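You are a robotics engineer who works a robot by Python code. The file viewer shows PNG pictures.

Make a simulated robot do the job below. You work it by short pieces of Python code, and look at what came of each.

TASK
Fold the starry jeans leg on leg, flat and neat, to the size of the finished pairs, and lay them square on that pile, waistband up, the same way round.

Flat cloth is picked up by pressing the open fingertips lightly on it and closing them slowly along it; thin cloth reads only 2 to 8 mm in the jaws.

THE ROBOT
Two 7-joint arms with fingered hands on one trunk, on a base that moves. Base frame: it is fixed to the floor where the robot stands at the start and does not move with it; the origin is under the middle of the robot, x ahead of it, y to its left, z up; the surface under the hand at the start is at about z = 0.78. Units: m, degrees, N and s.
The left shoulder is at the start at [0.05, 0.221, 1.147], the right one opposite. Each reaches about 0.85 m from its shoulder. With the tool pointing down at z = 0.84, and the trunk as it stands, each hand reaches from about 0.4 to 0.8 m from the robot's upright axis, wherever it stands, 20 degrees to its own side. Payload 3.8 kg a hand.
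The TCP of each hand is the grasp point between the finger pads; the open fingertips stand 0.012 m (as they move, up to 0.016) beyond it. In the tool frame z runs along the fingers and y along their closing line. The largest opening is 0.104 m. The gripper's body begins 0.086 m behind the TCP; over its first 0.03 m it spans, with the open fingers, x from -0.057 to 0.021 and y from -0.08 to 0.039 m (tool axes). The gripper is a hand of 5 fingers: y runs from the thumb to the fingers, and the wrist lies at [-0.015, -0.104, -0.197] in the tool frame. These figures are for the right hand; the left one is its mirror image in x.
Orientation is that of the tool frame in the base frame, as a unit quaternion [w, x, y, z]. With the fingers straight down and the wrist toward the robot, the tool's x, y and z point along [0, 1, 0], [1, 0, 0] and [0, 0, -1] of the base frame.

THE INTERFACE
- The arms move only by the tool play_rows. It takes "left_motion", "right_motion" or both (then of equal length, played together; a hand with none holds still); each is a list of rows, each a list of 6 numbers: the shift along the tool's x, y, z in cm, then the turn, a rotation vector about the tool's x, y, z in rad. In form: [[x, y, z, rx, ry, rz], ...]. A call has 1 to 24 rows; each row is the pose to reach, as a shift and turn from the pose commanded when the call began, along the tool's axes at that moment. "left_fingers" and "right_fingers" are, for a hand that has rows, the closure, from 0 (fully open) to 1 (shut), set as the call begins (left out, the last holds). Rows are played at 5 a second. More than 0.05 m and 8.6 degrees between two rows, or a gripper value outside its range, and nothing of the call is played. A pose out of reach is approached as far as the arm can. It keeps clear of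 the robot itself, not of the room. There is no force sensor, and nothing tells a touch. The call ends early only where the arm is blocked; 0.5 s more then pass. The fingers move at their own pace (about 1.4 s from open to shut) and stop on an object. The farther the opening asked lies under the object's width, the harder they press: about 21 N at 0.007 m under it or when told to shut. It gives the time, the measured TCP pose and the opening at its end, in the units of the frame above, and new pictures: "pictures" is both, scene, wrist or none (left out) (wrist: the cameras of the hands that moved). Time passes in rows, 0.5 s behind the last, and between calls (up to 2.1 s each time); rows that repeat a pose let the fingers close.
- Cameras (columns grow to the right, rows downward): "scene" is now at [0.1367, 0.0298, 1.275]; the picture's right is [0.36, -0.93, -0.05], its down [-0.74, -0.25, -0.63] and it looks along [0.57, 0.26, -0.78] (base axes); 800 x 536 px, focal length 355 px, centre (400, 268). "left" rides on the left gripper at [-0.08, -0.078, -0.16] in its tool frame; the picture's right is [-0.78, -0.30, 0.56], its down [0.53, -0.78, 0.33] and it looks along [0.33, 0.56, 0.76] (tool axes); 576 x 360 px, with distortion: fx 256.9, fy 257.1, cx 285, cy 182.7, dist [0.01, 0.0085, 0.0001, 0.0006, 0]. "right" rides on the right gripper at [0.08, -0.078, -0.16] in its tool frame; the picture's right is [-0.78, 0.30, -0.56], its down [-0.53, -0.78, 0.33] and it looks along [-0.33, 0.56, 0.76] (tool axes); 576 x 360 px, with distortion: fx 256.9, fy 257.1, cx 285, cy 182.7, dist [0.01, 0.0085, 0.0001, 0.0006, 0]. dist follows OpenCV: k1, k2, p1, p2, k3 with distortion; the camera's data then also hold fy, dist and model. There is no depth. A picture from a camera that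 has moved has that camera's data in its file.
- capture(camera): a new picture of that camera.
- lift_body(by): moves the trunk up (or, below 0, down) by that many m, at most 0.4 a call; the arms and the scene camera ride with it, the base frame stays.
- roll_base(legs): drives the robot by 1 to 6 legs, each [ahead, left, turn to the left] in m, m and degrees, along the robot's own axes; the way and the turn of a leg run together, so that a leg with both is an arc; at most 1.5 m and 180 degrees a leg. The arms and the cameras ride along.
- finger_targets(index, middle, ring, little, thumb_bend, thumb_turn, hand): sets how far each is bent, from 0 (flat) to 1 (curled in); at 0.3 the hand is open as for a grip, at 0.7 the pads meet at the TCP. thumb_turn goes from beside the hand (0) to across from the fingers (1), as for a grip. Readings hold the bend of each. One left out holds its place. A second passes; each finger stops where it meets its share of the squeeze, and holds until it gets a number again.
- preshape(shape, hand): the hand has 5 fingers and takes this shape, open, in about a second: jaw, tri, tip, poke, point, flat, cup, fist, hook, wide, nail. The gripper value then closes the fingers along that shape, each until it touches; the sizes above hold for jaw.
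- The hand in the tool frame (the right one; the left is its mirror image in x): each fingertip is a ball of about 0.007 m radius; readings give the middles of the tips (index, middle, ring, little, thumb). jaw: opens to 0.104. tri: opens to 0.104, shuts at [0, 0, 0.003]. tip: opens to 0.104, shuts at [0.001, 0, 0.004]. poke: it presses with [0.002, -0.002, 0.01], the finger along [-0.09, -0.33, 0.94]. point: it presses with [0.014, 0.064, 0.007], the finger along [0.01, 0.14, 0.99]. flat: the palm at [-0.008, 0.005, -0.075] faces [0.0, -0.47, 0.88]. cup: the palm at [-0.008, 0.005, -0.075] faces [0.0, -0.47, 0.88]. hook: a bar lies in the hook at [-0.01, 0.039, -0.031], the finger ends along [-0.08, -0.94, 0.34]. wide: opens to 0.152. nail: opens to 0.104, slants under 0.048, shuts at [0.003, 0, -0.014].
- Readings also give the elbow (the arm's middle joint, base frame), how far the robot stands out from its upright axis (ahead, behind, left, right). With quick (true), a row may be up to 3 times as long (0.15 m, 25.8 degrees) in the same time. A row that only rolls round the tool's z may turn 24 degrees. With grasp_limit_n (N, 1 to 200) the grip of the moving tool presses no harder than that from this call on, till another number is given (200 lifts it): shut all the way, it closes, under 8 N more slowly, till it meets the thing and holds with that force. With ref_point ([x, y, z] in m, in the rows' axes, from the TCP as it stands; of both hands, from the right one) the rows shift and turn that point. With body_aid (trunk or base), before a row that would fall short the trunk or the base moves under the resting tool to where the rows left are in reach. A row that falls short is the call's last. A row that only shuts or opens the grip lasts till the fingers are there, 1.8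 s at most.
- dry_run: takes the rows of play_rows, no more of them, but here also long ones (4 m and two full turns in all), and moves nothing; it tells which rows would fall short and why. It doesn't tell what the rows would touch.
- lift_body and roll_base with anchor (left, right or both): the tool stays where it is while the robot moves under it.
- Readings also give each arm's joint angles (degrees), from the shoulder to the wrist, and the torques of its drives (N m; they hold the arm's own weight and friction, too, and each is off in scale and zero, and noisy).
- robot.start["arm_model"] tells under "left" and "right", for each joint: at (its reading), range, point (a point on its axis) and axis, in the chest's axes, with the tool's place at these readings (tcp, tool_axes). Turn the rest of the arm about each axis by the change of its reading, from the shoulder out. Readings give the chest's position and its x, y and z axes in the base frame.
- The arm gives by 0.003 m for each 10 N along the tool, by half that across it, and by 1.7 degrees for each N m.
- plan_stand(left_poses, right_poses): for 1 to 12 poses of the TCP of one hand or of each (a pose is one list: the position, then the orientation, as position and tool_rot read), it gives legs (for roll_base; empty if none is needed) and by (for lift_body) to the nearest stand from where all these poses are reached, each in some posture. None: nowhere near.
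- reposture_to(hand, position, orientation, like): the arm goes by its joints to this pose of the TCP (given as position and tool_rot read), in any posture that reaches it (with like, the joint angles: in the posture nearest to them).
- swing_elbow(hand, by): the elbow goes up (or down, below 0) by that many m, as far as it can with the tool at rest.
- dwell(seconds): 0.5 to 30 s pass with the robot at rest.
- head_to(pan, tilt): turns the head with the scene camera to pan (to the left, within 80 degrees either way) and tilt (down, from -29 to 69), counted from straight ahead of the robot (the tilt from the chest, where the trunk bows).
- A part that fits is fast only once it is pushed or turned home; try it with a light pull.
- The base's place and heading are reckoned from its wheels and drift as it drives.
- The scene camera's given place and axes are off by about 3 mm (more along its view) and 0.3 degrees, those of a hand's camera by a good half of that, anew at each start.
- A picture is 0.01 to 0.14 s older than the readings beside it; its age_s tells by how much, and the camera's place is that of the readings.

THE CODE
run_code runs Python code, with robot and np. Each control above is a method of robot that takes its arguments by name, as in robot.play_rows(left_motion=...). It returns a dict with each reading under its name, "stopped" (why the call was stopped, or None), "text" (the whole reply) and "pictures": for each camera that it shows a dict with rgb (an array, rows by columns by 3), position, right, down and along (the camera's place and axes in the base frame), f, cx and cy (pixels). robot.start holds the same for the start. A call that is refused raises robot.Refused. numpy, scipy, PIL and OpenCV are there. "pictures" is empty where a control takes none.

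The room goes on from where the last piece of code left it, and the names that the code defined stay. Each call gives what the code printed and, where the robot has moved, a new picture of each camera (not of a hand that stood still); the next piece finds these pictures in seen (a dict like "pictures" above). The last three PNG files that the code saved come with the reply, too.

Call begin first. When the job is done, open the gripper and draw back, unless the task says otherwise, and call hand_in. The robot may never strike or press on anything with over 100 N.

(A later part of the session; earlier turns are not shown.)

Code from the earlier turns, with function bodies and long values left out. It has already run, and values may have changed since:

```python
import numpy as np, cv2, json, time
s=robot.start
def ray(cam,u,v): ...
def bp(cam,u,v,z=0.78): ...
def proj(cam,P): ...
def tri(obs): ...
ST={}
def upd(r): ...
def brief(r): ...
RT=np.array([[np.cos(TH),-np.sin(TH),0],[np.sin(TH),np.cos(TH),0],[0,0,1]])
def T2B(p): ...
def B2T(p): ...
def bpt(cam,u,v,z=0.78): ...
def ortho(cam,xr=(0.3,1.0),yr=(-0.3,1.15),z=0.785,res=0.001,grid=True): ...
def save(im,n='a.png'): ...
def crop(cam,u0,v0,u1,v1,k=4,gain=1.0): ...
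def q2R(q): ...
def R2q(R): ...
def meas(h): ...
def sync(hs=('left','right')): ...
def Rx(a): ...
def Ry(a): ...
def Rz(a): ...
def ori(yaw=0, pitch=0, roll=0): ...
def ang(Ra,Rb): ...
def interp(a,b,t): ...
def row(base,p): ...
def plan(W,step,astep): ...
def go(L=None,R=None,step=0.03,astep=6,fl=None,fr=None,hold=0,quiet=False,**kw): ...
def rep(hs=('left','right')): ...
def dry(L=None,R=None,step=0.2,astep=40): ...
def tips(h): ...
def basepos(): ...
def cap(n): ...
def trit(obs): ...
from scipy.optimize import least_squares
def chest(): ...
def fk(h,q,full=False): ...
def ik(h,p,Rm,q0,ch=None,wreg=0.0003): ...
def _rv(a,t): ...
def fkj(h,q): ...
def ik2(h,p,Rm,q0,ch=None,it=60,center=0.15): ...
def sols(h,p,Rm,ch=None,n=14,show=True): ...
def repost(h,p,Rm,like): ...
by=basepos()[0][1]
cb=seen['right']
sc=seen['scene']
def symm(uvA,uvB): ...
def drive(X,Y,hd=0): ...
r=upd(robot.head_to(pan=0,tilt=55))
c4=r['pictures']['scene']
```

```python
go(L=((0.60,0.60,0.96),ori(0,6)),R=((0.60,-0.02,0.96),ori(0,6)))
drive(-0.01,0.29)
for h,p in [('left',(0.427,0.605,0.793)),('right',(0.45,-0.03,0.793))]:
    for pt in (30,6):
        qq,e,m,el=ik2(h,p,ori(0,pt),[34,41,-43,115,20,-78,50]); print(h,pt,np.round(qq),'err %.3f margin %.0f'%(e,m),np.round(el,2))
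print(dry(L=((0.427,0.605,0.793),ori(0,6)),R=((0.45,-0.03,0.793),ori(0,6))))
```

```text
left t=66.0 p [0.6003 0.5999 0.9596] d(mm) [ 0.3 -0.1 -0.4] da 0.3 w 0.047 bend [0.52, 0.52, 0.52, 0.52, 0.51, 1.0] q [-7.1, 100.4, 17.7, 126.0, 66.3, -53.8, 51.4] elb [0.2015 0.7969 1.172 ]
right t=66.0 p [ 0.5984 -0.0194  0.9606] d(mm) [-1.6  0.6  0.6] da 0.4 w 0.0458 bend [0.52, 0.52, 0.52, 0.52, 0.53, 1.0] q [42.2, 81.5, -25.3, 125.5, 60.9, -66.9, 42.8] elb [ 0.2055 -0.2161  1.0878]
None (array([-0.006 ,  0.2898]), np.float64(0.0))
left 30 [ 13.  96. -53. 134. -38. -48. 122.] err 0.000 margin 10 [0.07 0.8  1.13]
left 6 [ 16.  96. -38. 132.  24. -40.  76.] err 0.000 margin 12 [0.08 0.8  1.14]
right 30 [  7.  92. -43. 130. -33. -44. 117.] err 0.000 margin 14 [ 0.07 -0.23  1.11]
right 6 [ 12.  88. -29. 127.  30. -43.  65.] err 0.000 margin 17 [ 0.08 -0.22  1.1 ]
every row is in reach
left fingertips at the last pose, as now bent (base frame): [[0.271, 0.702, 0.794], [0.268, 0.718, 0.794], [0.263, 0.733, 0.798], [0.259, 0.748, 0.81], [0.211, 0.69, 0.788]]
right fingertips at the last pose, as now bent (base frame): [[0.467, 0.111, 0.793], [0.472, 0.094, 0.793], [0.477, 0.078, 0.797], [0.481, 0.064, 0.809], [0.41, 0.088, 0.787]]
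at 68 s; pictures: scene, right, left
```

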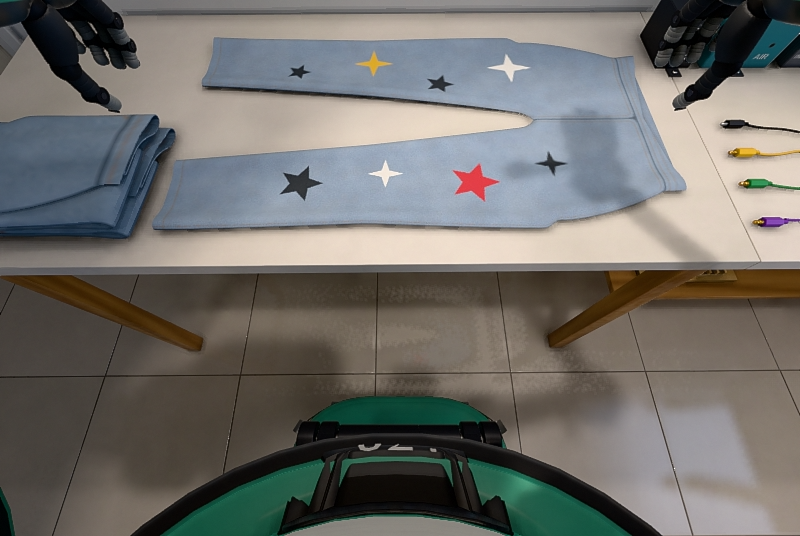

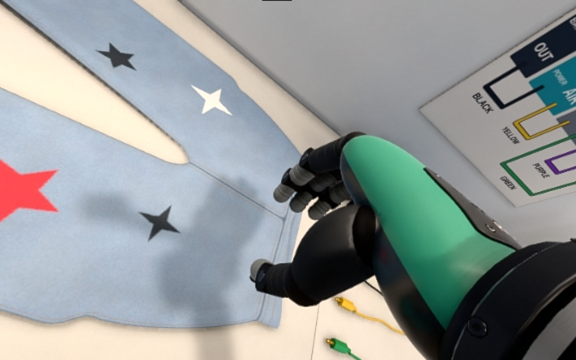

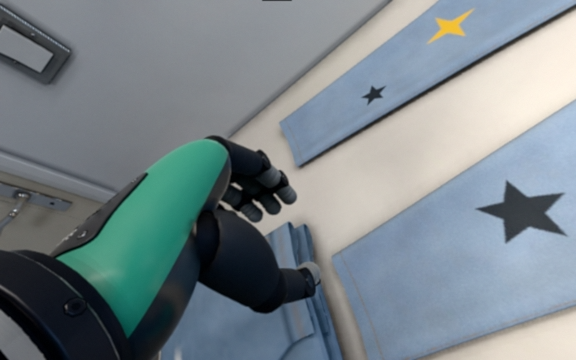

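```python
c5=seen['scene']
go(L=[((0.44,0.60,0.88),ori(0,6)),((0.427,0.603,0.815),ori(0,6))],fl=0.55,step=0.025)
print(tips('left'))
cl=cap('left'); sc=cap('scene')
save(np.vstack([ortho(c5,(0.33,0.66),(-0.2,0.75),z=0.788),]),'a.png')
save(np.hstack([ortho(cl,(0.35,0.55),(0.48,0.70),z=0.788,res=0.0004),ortho(sc,(0.35,0.55),(0.48,0.70),z=0.788,res=0.0004)]),'b.png')
```

```text
left t=69.7 p [0.4261 0.6008 0.8149] d(mm) [-0.9 -2.2 -0.1] da 0.3 w 0.047 bend [0.52, 0.52, 0.52, 0.52, 0.51, 1.0] q [-21.3, 62.1, 14.9, 134.3, 34.5, -58.3, 39.3] elb [0.0144 0.7703 0.9966]
[[0.457  0.5953 0.8142]
 [0.4573 0.6117 0.8149]
 [0.4569 0.6283 0.8178]
 [0.4569 0.6431 0.8307]
 [0.3951 0.601  0.8096]]
at 70 s; pictures: scene, left, a.png, b.png
```

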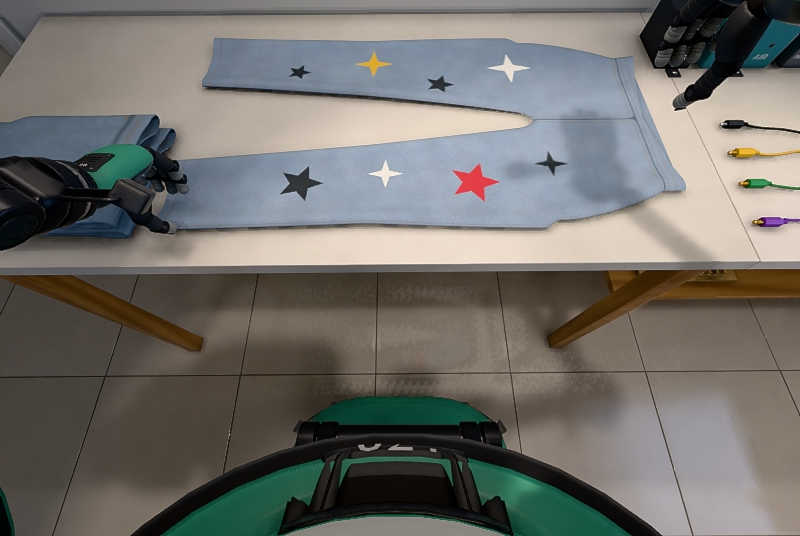

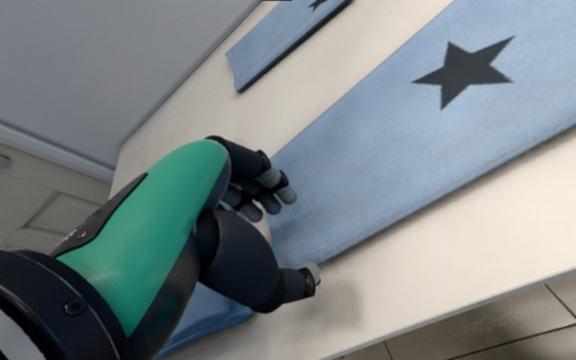

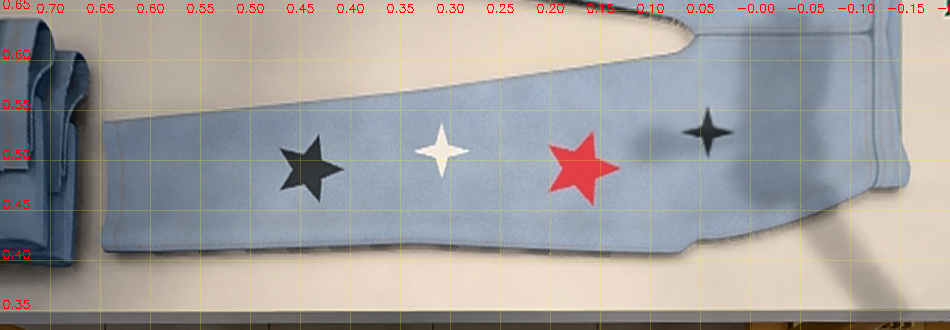

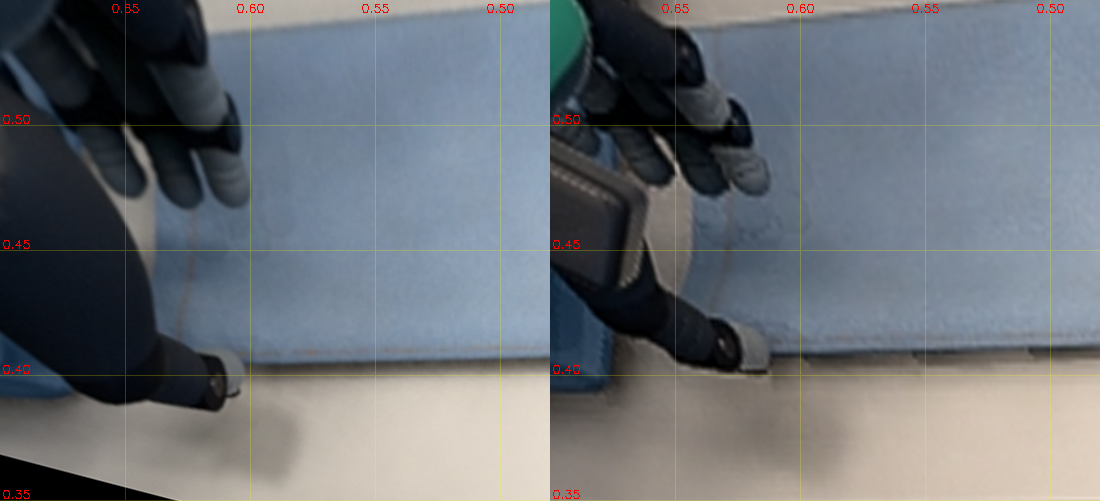

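```python
def handcam(h,p,Rm):
    sg=1 if h=='right' else -1
    c=dict(seen[h]) if h in seen else dict(s['pictures'][h])
    c0_=s['pictures'][h]; Rs=q2R(s[h+'_tool_rot']); ps=np.array(s[h+'_position'])
    Rb=RT@Rm
    c['position']=T2B(p)+Rb@(Rs.T@(c0_['position']-ps))
    for k in ('right','down','along'): c[k]=Rb@(Rs.T@c0_[k])
    return c
for p,Rm in [((0.42,0.48,0.86),ori(80,25)),((0.44,0.50,0.85),ori(70,30))]:
    c=handcam('right',p,Rm); print(B2T(c['position']),proj(c,T2B((0.42,0.60,0.79))),ik2('right',p,Rm,ST['right_joint angles']))
W=[((0.50,0.25,0.95),ori(50,20)),((0.44,0.48,0.86),ori(75,30))]
print(dry(R=W))
```

```text
[0.3162 0.357  0.9726] [[237.0924 184.8519]] (array([ 56.5633,  16.299 , -65.4118,  99.9291,  64.1962, -43.2412, -15.7021]), np.float64(1.2388918775495287e-06), np.float64(39.29899475893206), array([0.2671, 0.0088, 0.9342]))
[0.3133 0.3882 0.95  ] [[206.5499 186.8211]] (array([ 54.3699,  14.6266, -68.1484,  98.554 ,  46.4797, -34.3185,   0.7175]), np.float64(3.8089119078938467e-07), np.float64(37.62664402345994), array([0.2601, 0.0178, 0.9239]))
every row is in reach
right fingertips at the last pose, as now bent (base frame): [[0.282, 0.611, 0.873], [0.299, 0.613, 0.874], [0.316, 0.611, 0.877], [0.331, 0.607, 0.888], [0.289, 0.558, 0.843]]
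at 70 s; pictures: scene
```

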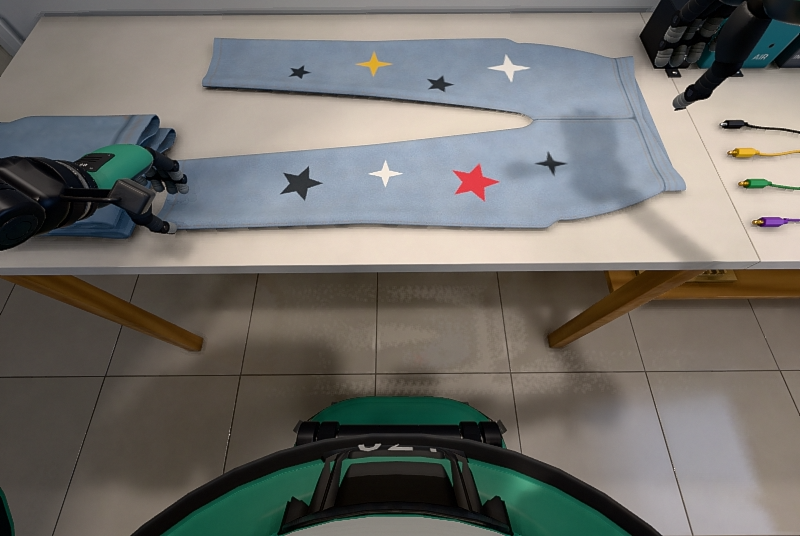

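```python
go(R=[((0.50,0.22,0.95),ori(50,20)),((0.45,0.42,0.85),ori(72,35))],fr=0.8)
def zoom(cam,p,half=50,k=4,gain=1.2):
    u,v=proj(cam,T2B(p))[0]; H,Wd=cam['rgb'].shape[:2]
    u=int(np.clip(u,half,Wd-half)); v=int(np.clip(v,half,H-half))
    return crop(cam,u-half,v-half,u+half,v+half,k,gain)
def look(h,cams=('left','right','scene'),p=None,half=50,k=4):
    p=meas(h)[0] if p is None else p
    return np.hstack([zoom(cap(c),p,half,k) for c in cams])
go(L=((0.426,0.603,0.792),None),step=0.006,hold=1)
ims=[look('left')]
print(tips('left'))
go(L=(None,None),fl=0.68,hold=3,grasp_limit_n=6); ims.append(look('left')); print(tips('left'))
go(L=(None,None),fl=0.8,hold=3); ims.append(look('left')); print(tips('left'))
save(np.vstack(ims))
```

```text
right t=73.6 p [0.4481 0.4198 0.8502] d(mm) [-1.9 -0.2  0.2] da 0.3 w 0.0206 bend [0.62, 0.62, 0.62, 0.62, 0.62, 1.0] q [44.3, 26.8, -57.0, 106.1, 67.1, -31.9, -24.1] elb [ 0.2195 -0.0422  0.9074]
left t=75.1 p [0.425  0.6025 0.7941] d(mm) [-1.  -0.5  2.1] da 0.4 w 0.0465 bend [0.52, 0.52, 0.52, 0.52, 0.52, 1.0] q [-21.2, 61.6, 11.0, 132.3, 31.2, -55.4, 40.2] elb [0.0087 0.7696 0.9911]
[[0.4558 0.597  0.7934]
 [0.4562 0.6134 0.794 ]
 [0.4557 0.63   0.7969]
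 [0.4558 0.6448 0.8098]
 [0.3939 0.6027 0.7889]]
left t=77.0 p [0.425  0.6014 0.7941] d(mm) [-1.  -1.6  2.1] da 0.4 w 0.0285 bend [0.61, 0.61, 0.64, 0.64, 0.59, 1.0] q [-21.2, 61.5, 10.9, 132.2, 31.0, -55.3, 40.2] elb [0.0086 0.7709 0.9945]
[[0.4448 0.5956 0.7931]
 [0.4444 0.612  0.7928]
 [0.4404 0.6279 0.7964]
 [0.4406 0.6439 0.8076]
 [0.4058 0.6005 0.7901]]
left t=78.3 p [0.4249 0.6013 0.7937] d(mm) [-1.1 -1.7  1.7] da 0.3 w 0.0166 bend [0.66, 0.65, 0.68, 0.68, 0.63, 1.0] q [-21.3, 61.4, 10.9, 132.2, 30.8, -55.2, 40.2] elb [0.0086 0.7709 0.9945]
[[0.4387 0.5952 0.7914]
 [0.4388 0.6122 0.7918]
 [0.4351 0.6283 0.7951]
 [0.4354 0.6444 0.807 ]
 [0.4107 0.6019 0.7909]]
at 78 s; pictures: scene, right, left, a.png
```

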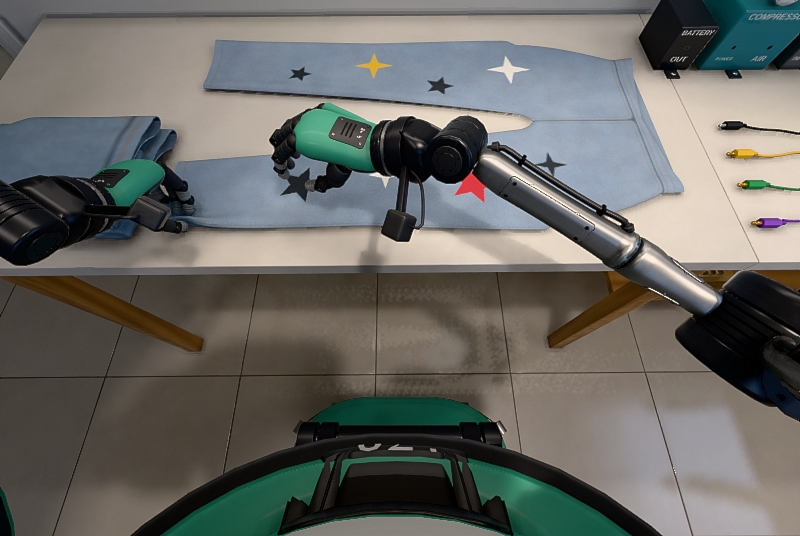

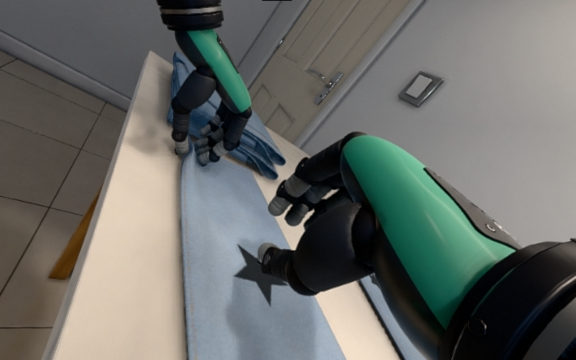

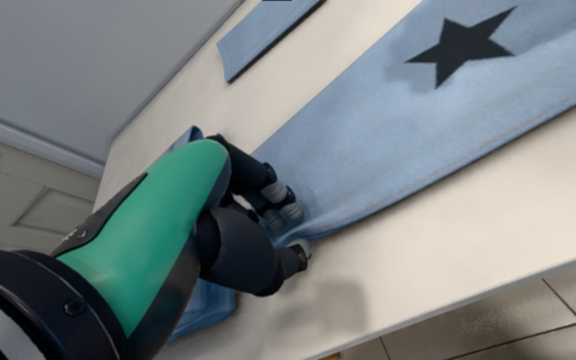

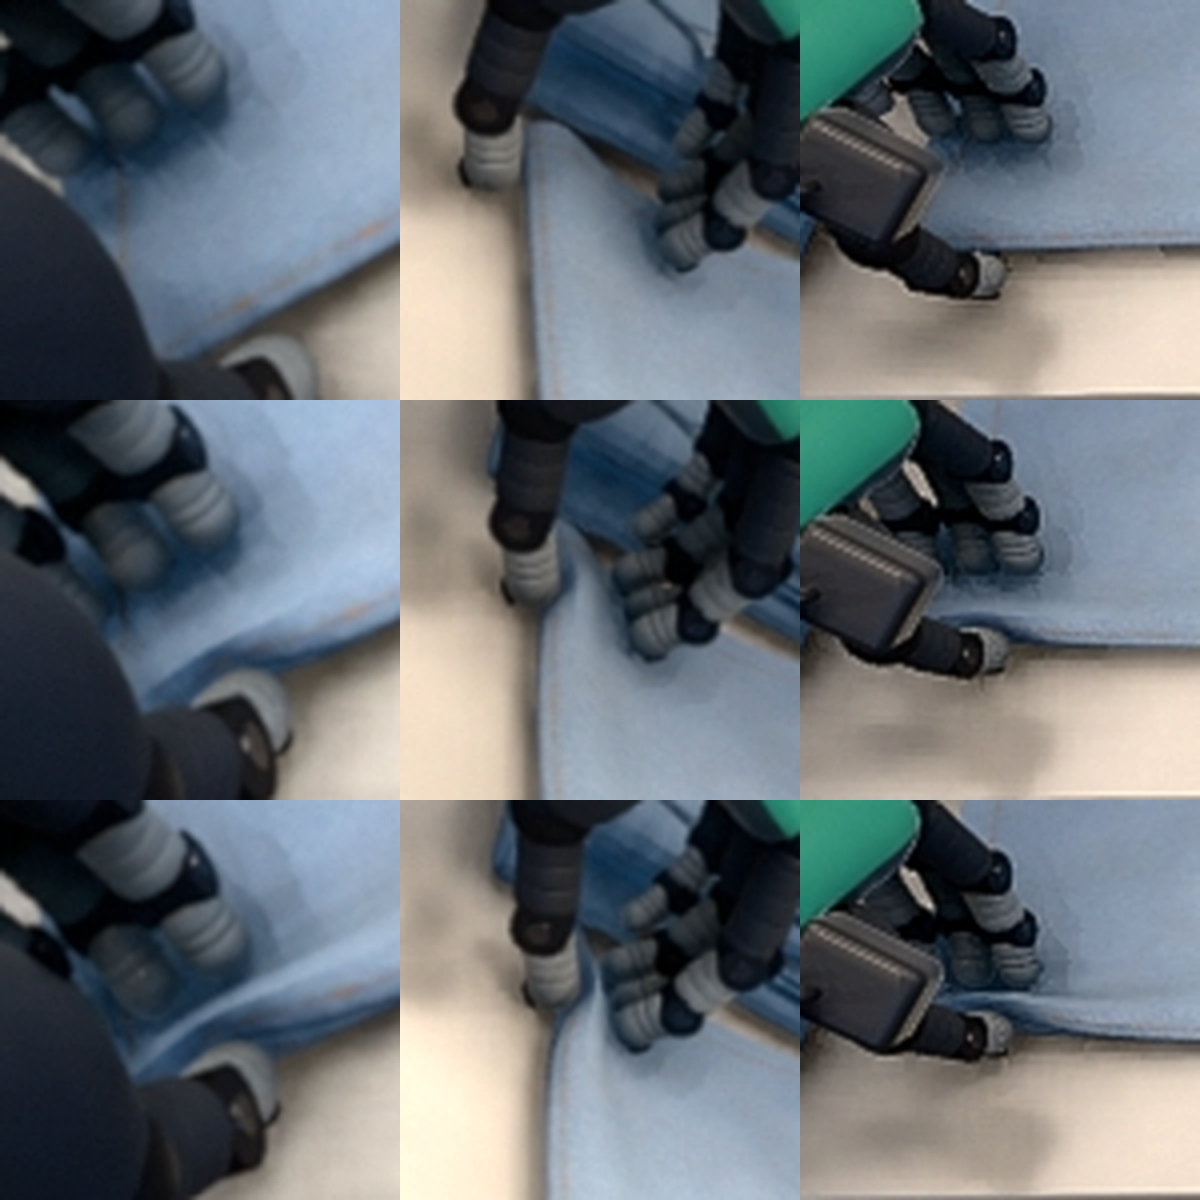

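```python
go(L=(None,None),fl=1.0,hold=4,grasp_limit_n=10); ims=[look('left')]; print(tips('left'))
go(L=((0.43,0.603,0.82),None),step=0.008,hold=1); ims.append(look('left')); 
go(L=((0.445,0.603,0.86),None),step=0.01,hold=1); ims.append(look('left')); print(tips('left'))
save(np.vstack(ims))
```

```text
left t=79.9 p [0.4248 0.6013 0.7937] d(mm) [-1.2 -1.7  1.7] da 0.3 w 0.0072 bend [0.7, 0.7, 0.71, 0.71, 0.68, 1.0] q [-21.3, 61.4, 10.9, 132.2, 30.9, -55.2, 40.2] elb [0.0086 0.7709 0.9945]
[[0.4335 0.5947 0.7916]
 [0.433  0.6131 0.7911]
 [0.4294 0.6282 0.7934]
 [0.4298 0.645  0.8061]
 [0.419  0.6001 0.7922]]
left t=81.0 p [0.4291 0.601  0.8212] d(mm) [-0.9 -2.   1.2] da 0.3 w 0.007 bend [0.7, 0.7, 0.71, 0.71, 0.68, 1.0] q [-20.5, 63.0, 14.6, 134.1, 35.3, -58.5, 39.7] elb [0.0139 0.7721 1.0004]
left t=82.6 p [0.4454 0.6013 0.8613] d(mm) [ 0.4 -1.7  1.3] da 0.4 w 0.007 bend [0.7, 0.7, 0.71, 0.71, 0.68, 1.0] q [-14.0, 67.5, 15.4, 133.9, 42.3, -62.9, 40.2] elb [0.0378 0.7843 1.014 ]
[[0.4541 0.5947 0.8592]
 [0.4524 0.6125 0.8595]
 [0.4491 0.6289 0.8602]
 [0.4508 0.6439 0.8735]
 [0.4397 0.6002 0.8598]]
at 83 s; pictures: scene, left, a.png
```

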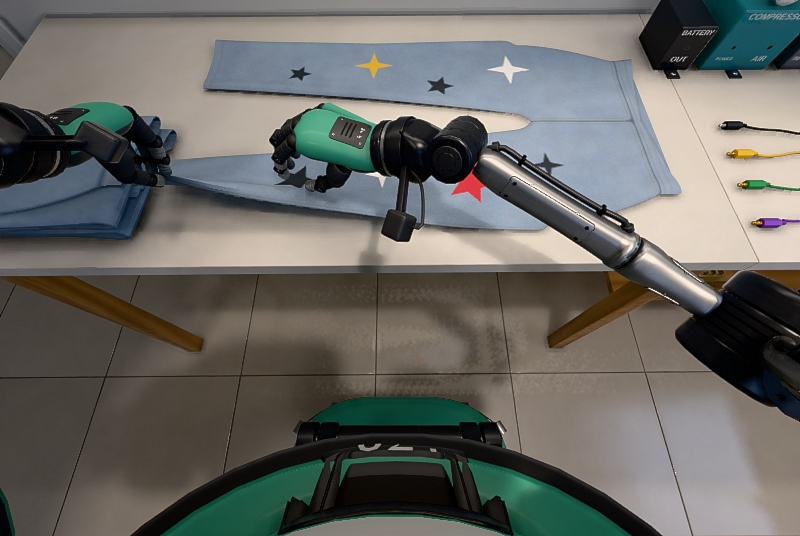

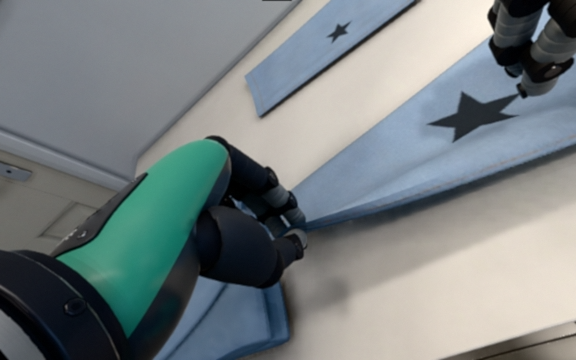

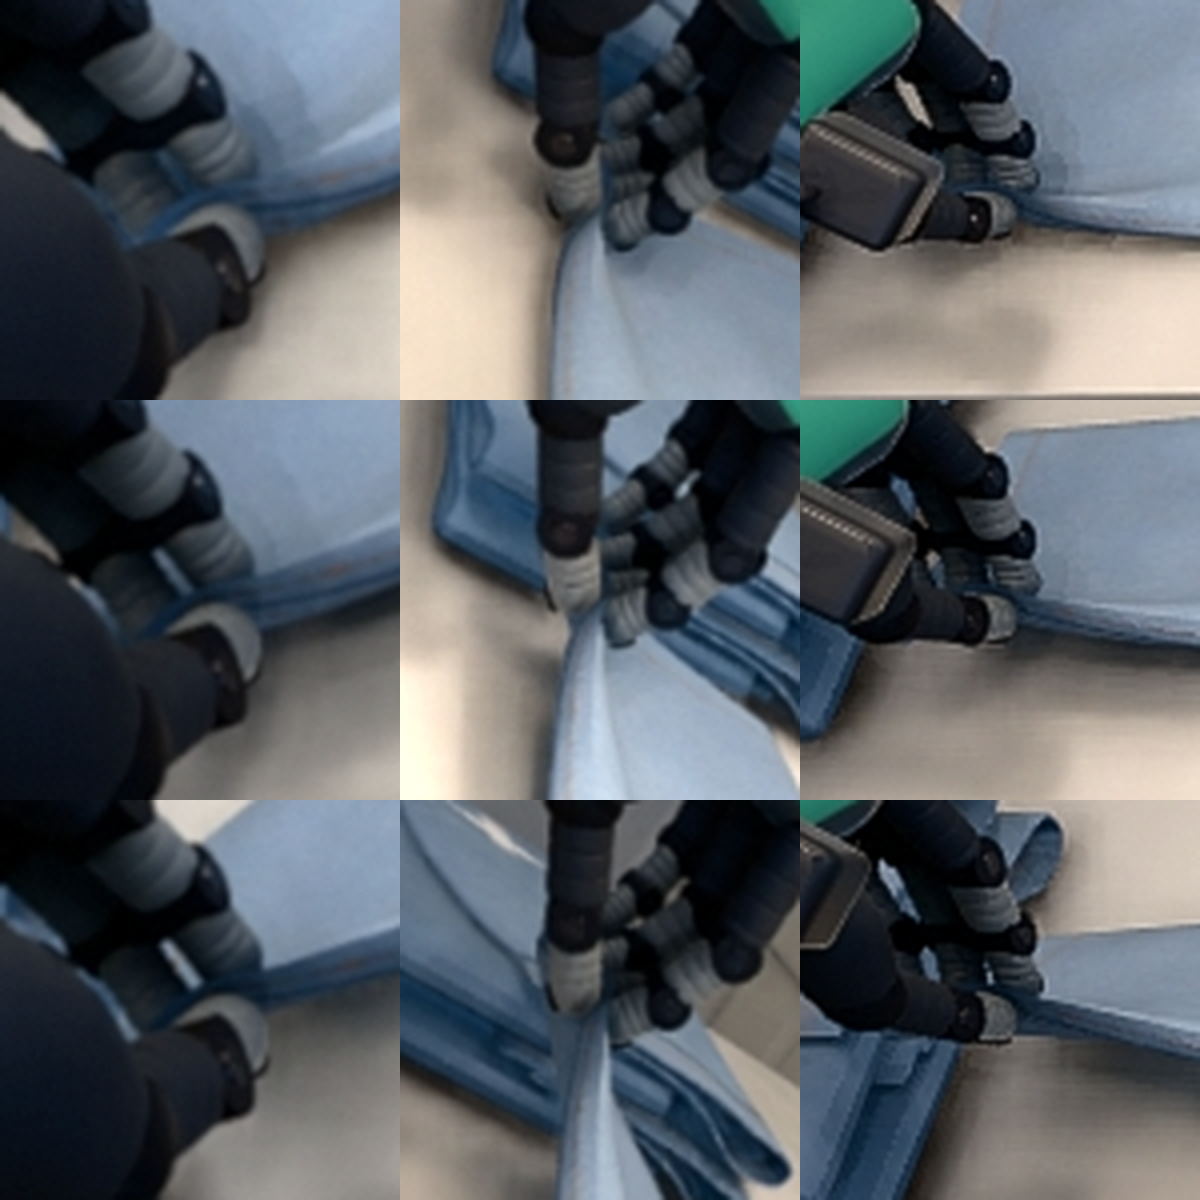

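```python
go(L=[((0.432,0.603,0.82),None),((0.426,0.604,0.798),None)],step=0.008,hold=1)
go(L=(None,None),fl=0.55,hold=3); ims=[look('left')]
go(L=((0.426,0.604,0.83),None),step=0.01,hold=1); ims.append(look('left',p=(0.42,0.6,0.79)))
save(np.vstack(ims))
```

```text
left t=84.9 p [0.4252 0.6037 0.7997] d(mm) [-0.8 -0.3  1.7] da 0.4 w 0.007 bend [0.7, 0.7, 0.71, 0.71, 0.68, 1.0] q [-21.8, 61.6, 12.7, 132.8, 32.2, -55.9, 39.6] elb [0.0072 0.7688 0.9975]
left t=86.7 p [0.4252 0.6037 0.7999] d(mm) [-0.8 -0.3  1.9] da 0.4 w 0.0458 bend [0.52, 0.52, 0.52, 0.52, 0.53, 1.0] q [-21.8, 61.6, 12.7, 132.8, 32.2, -55.9, 39.6] elb [0.0072 0.7688 0.9975]
left t=87.9 p [0.4243 0.6023 0.8299] d(mm) [-1.7 -1.7 -0.1] da 0.4 w 0.0458 bend [0.52, 0.52, 0.52, 0.52, 0.53, 1.0] q [-22.5, 62.4, 18.5, 135.7, 37.1, -60.0, 38.5] elb [0.0076 0.7707 1.0026]
at 88 s; pictures: scene, left, a.png
```

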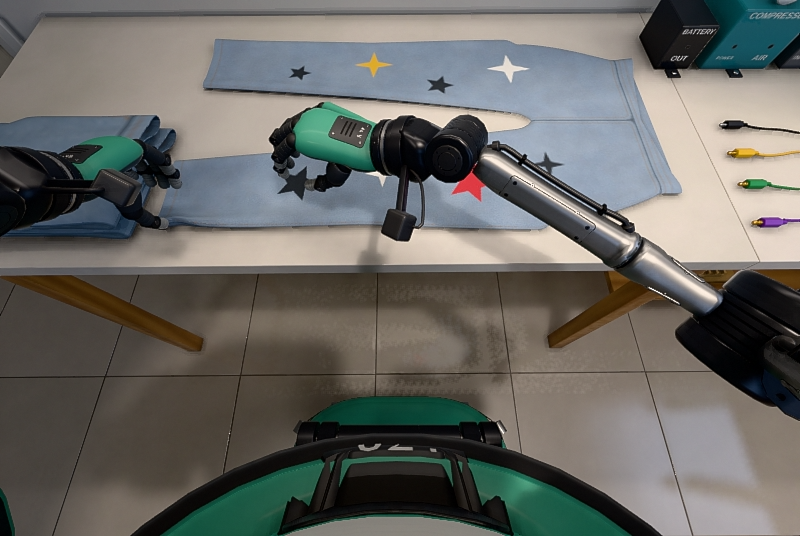

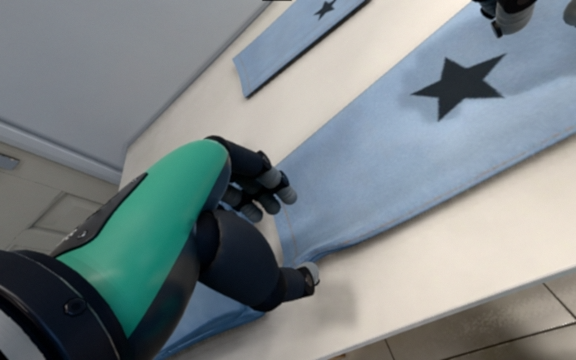

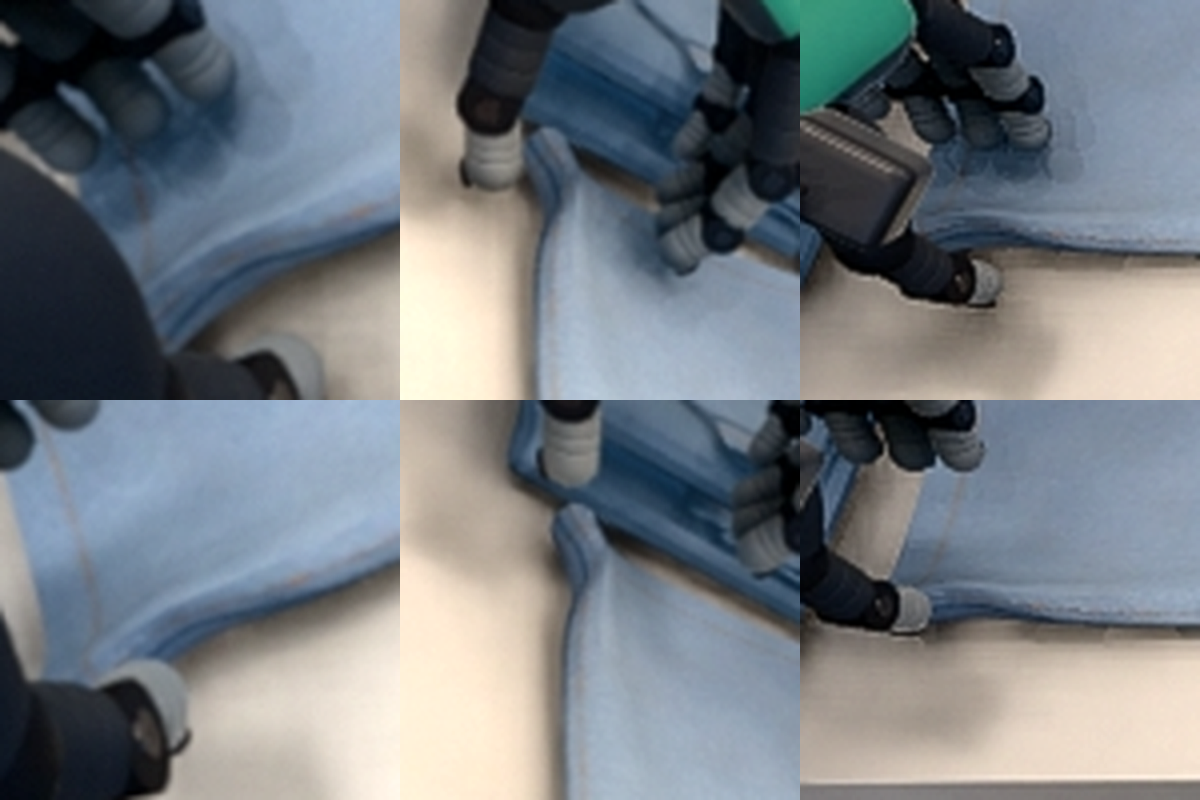

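```python
def gap(c): return 0.0585-0.0505*c
def thumb_at(pt,Rm,c): # TCP for thumb tip centre at pt
    return np.array(pt)-Rm@np.array([0,-gap(c),0.0023])
def fing_at(pt,Rm,c):
    return np.array(pt)-Rm@np.array([0,gap(c),0.004])
Rm=ori(0,35)
W=[(thumb_at((0.385,0.603,0.82),Rm,0.55),Rm),(thumb_at((0.39,0.603,0.789),Rm,0.55),Rm)]
print(dry(L=W))
```

```text
every row is in reach
left fingertips at the last pose, as now bent (base frame): [[0.256, 0.695, 0.824], [0.252, 0.712, 0.824], [0.246, 0.726, 0.828], [0.236, 0.74, 0.839], [0.206, 0.688, 0.79]]
at 88 s; pictures: scene
```

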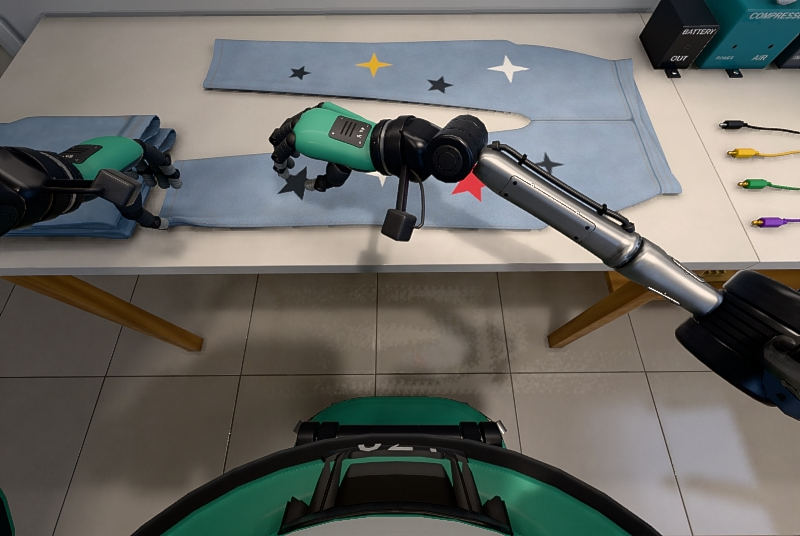

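```python
go(L=W[0],step=0.02); go(L=W[1],step=0.008,hold=1); print(tips('left')[4],ST['left_joint torques'])
ims=[look('left',p=(0.41,0.6,0.79))]
for x in (0.412,0.432):
    go(L=(thumb_at((x,0.603,0.7885),Rm,0.55),Rm),step=0.004,hold=1); print(tips('left')[4],ST['left_joint torques'])
    ims.append(look('left',p=(0.42,0.6,0.79)))
save(np.vstack(ims))
```

```text
left t=89.5 p [0.4089 0.603  0.8409] d(mm) [ 0.  -0.   1.4] da 0.3 w 0.0458 bend [0.52, 0.52, 0.52, 0.52, 0.53, 1.0] q [-41.1, 32.0, 22.2, 141.8, 6.7, -24.4, 32.2] elb [-0.1168  0.6728  0.9495]
left t=90.7 p [0.4128 0.6025 0.8087] d(mm) [-1.1 -0.5  0.2] da 0.3 w 0.0458 bend [0.52, 0.52, 0.52, 0.52, 0.53, 1.0] q [-38.0, 29.9, 17.5, 136.5, 3.8, -21.0, 30.9] elb [-0.1116  0.6649  0.9346]
[0.39   0.6031 0.7894] [0.58, 3.96, 3.64, 7.75, -0.23, 0.67, 0.0]
left t=92.4 p [0.4343 0.6015 0.8107] d(mm) [-1.6 -1.5  2.7] da 0.3 w 0.0464 bend [0.52, 0.52, 0.52, 0.52, 0.54, 1.0] q [-32.4, 31.9, 15.4, 134.1, 4.6, -23.8, 31.1] elb [-0.0897  0.6714  0.9212]
[0.4107 0.6015 0.7902] [1.11, 4.43, 3.92, 7.55, -0.33, 0.55, -0.01]
left t=93.9 p [0.4544 0.6016 0.8104] d(mm) [-1.5 -1.4  2.4] da 0.3 w 0.0464 bend [0.52, 0.52, 0.52, 0.52, 0.53, 1.0] q [-27.2, 33.3, 13.0, 131.3, 5.0, -25.6, 31.1] elb [-0.0671  0.6761  0.9127]
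[0.4306 0.6017 0.7902] [1.81, 4.26, 3.98, 6.69, -0.3, 0.41, -0.09]
at 94 s; pictures: scene, left, a.png
```

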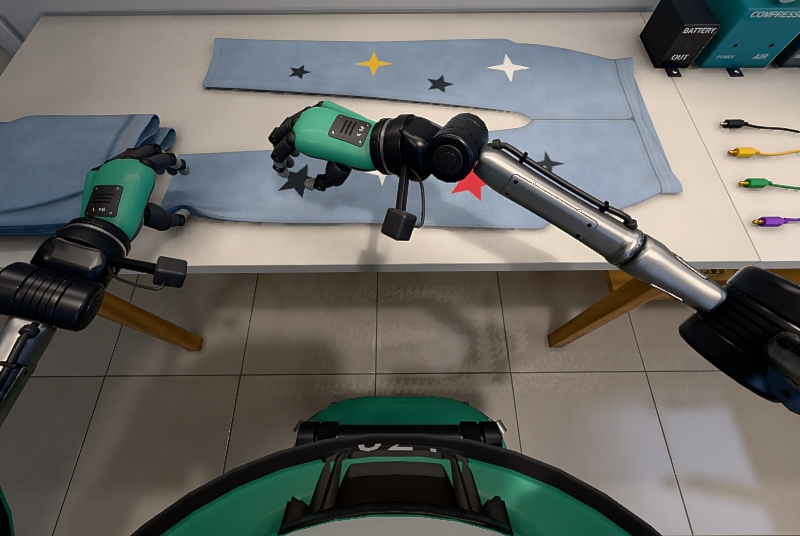

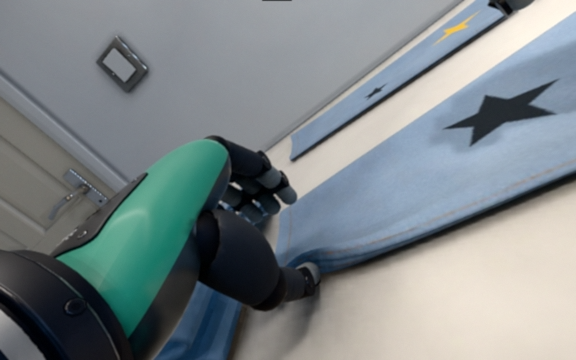

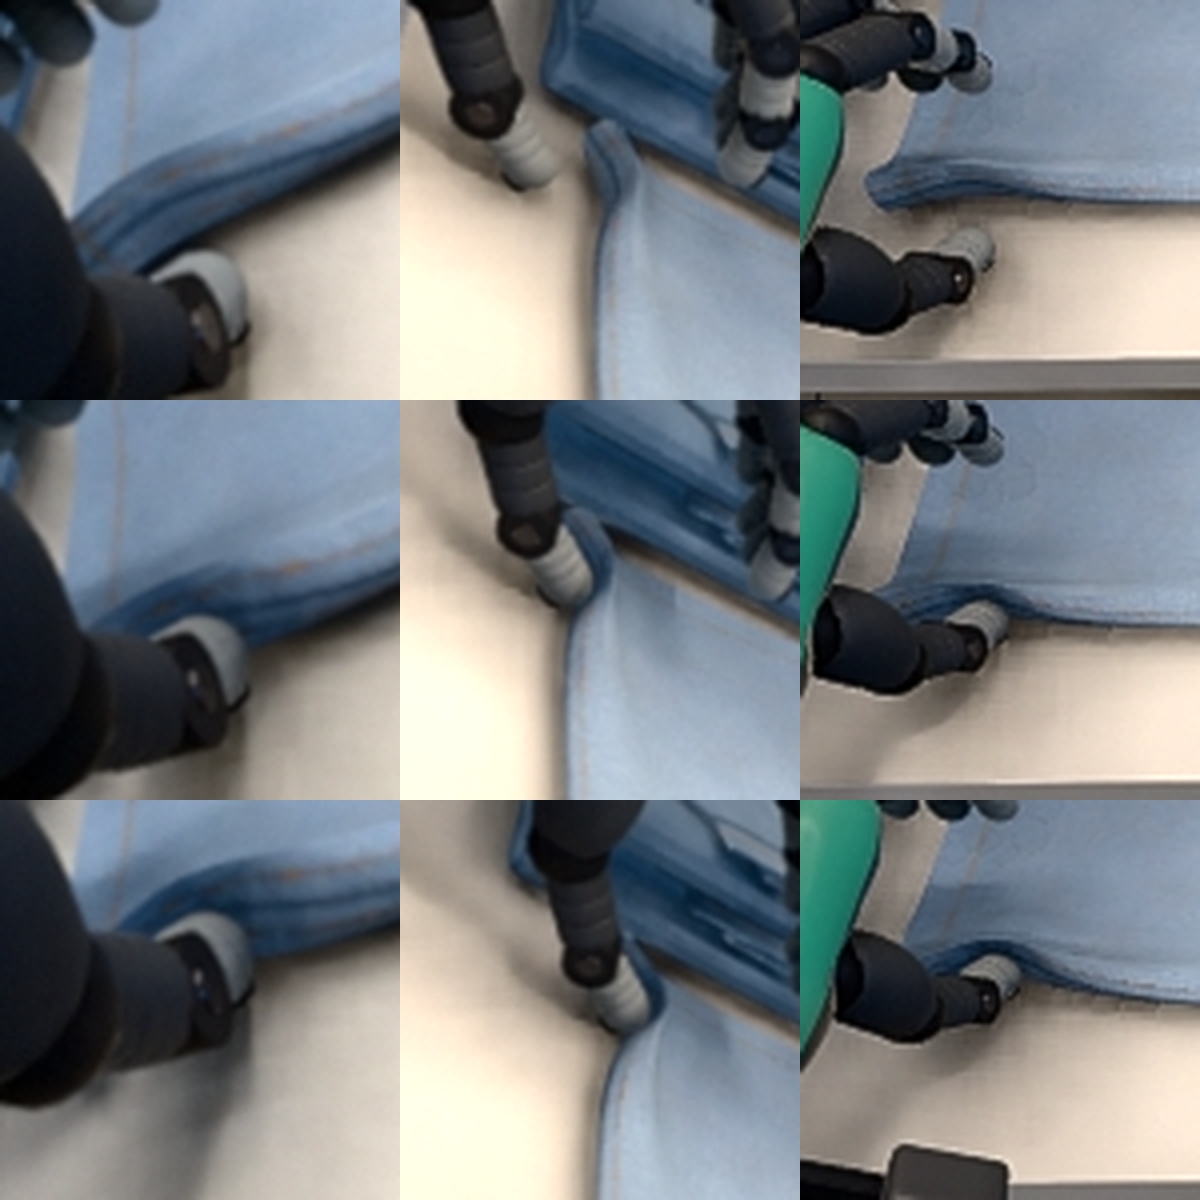

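```python
ims=[]
for c in (0.7,0.85):
    go(L=(thumb_at((0.43,0.603,0.7895),Rm,c),Rm),fl=c,step=0.004,hold=1,grasp_limit_n=6); print(tips('left')[[0,1,4]])
ims.append(look('left'))
go(L=(thumb_at((0.43,0.603,0.7895),Rm,0.95),Rm),fl=1,step=0.004,hold=4,grasp_limit_n=8); print(tips('left')[[0,1,4]])
ims.append(look('left'))
go(L=((0.44,0.603,0.83),Rm),step=0.008,hold=1); ims.append(look('left'))
save(np.vstack(ims))
```

```text
left t=95.3 p [0.4469 0.6031 0.8053] d(mm) [-0.7  0.1  0.6] da 0.2 w 0.0319 bend [0.59, 0.58, 0.59, 0.59, 0.58, 1.0] q [-29.3, 32.3, 13.7, 131.8, 4.4, -24.1, 30.8] elb [-0.0772  0.6718  0.9128]
[[0.4669 0.5971 0.8146]
 [0.4684 0.6137 0.8156]
 [0.4298 0.6022 0.7914]]
left t=96.4 p [0.4421 0.603  0.8013] d(mm) [0.6 0.  1. ] da 0.3 w 0.0181 bend [0.65, 0.64, 0.66, 0.66, 0.63, 1.0] q [-30.7, 31.5, 14.0, 131.9, 4.0, -22.9, 30.6] elb [-0.0862  0.6689  0.9152]
[[0.4554 0.5967 0.8062]
 [0.4563 0.6145 0.8072]
 [0.4309 0.6021 0.7895]]
left t=97.9 p [0.4381 0.6025 0.7992] d(mm) [ 0.8 -0.5  1.8] da 0.3 w 0.0 bend [0.7, 0.71, 0.72, 0.72, 0.7, 1.0] q [-31.6, 30.9, 14.1, 132.0, 3.6, -22.1, 30.4] elb [-0.0859  0.6646  0.9179]
[[0.4438 0.595  0.7984]
 [0.444  0.6135 0.7973]
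 [0.4337 0.603  0.7911]]
left t=99.2 p [0.4396 0.6006 0.8311] d(mm) [-0.4 -2.4  1.1] da 0.3 w 0.0 bend [0.7, 0.71, 0.72, 0.72, 0.7, 1.0] q [-32.1, 34.5, 16.9, 136.3, 5.7, -26.8, 32.9] elb [-0.082   0.6833  0.9265]
at 99 s; pictures: scene, left, a.png
```

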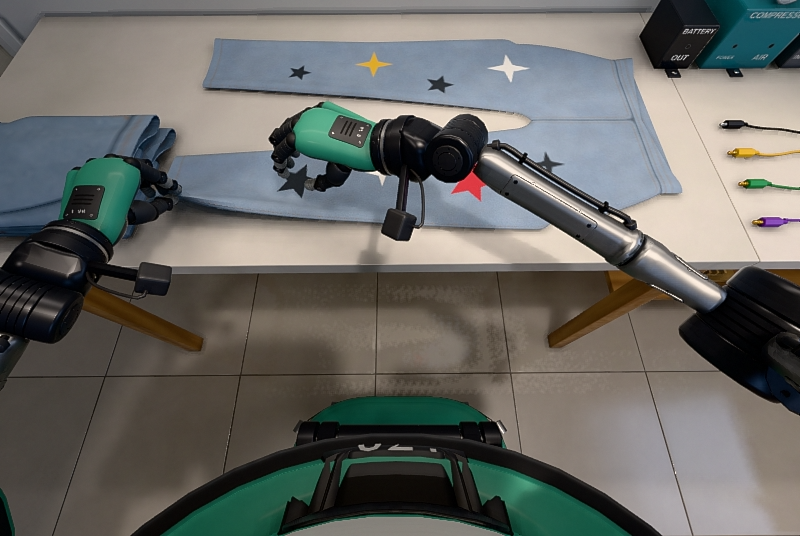

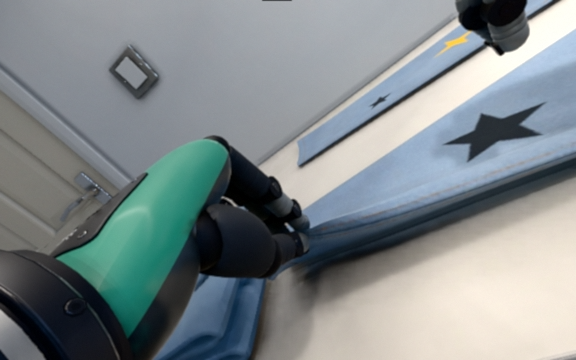

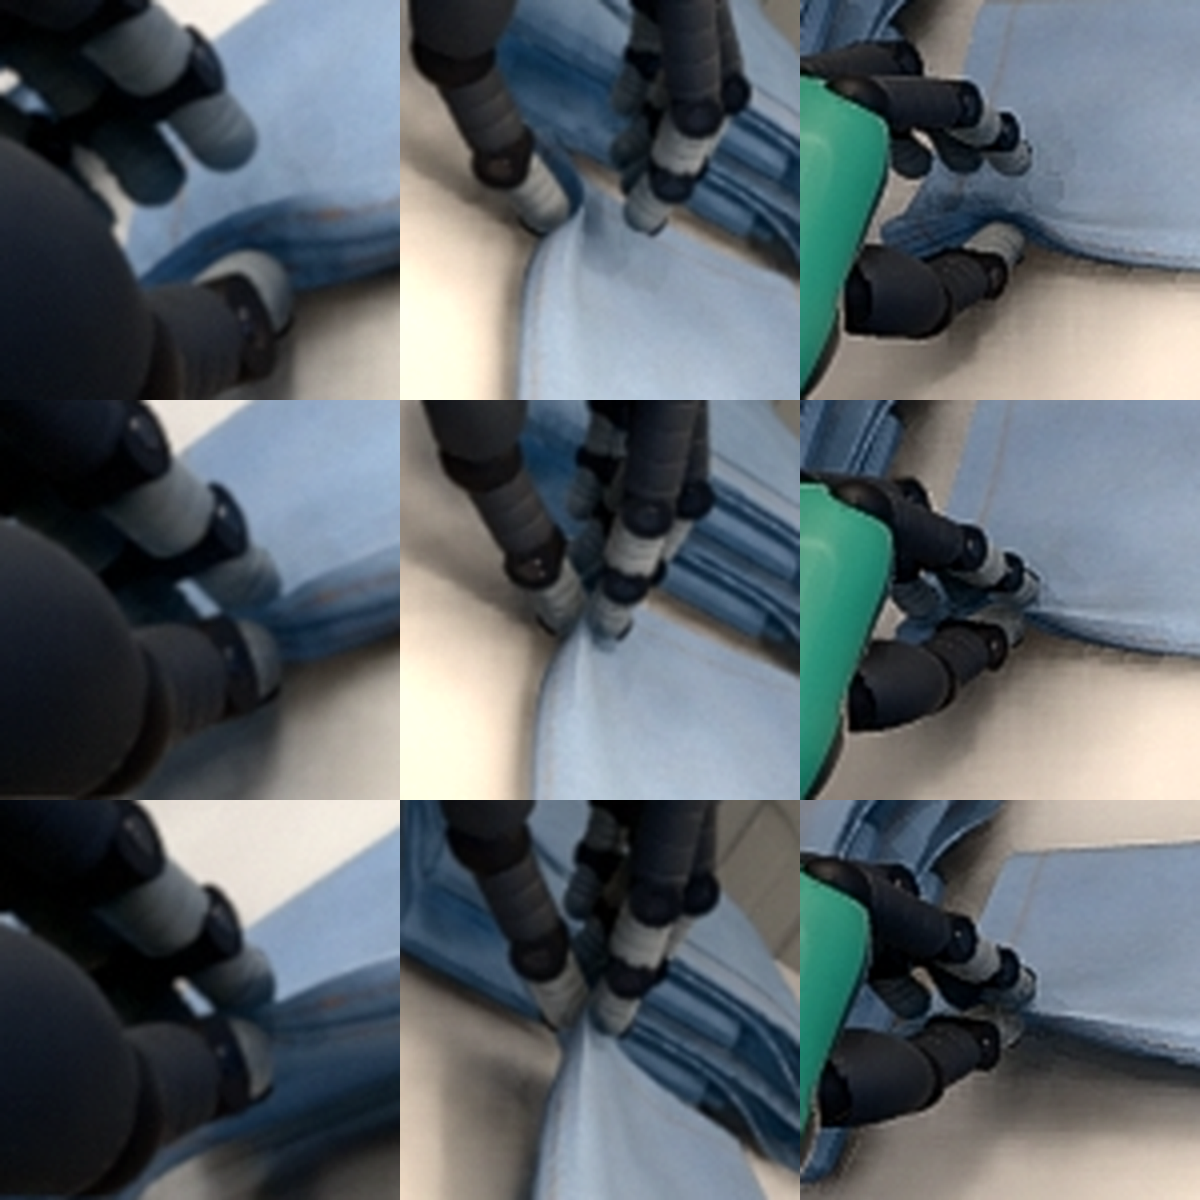

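```python
go(L=((0.428,0.604,0.815),None),step=0.008)
Rr=ori(20,10); n=np.array([np.cos(np.radians(20)),np.sin(np.radians(20)),0])
S=np.array([0.433,-0.03,0])
def Z(z): return np.array([0,0,z])
go(R=[((0.47,0.35,0.92),ori(60,25)),((0.47,0.0,0.90),Rr),(fing_at(S+0.024*n+Z(0.82),Rr,0.65),Rr)],fr=0.65)
cr=cap('right'); sc=cap('scene')
save(np.hstack([ortho(cr,(0.37,0.55),(-0.17,0.1),z=0.788,res=0.0004),ortho(sc,(0.37,0.55),(-0.17,0.1),z=0.788,res=0.0004)]),'b.png')
print(tips('right'))
```

```text
left t=100.1 p [0.4277 0.6032 0.8156] d(mm) [-0.3 -0.8  0.6] da 0.2 w 0.0 bend [0.7, 0.71, 0.72, 0.72, 0.7, 1.0] q [-34.8, 32.2, 16.9, 135.6, 4.3, -23.4, 32.1] elb [-0.0988  0.6732  0.9299]
right t=104.7 p [ 0.4291 -0.0304  0.8183] d(mm) [-2.1  0.3 -1.2] da 0.4 w 0.035 bend [0.56, 0.56, 0.56, 0.56, 0.57, 1.0] q [24.9, 102.4, -45.8, 128.0, 41.1, -15.9, 48.1] elb [ 0.0585 -0.2227  1.1689]
[[ 0.4513 -0.0159  0.8188]
 [ 0.457  -0.032   0.8192]
 [ 0.4618 -0.0479  0.8232]
 [ 0.4674 -0.061   0.8354]
 [ 0.4048 -0.0386  0.8102]]
at 105 s; pictures: scene, right, left, b.png
```

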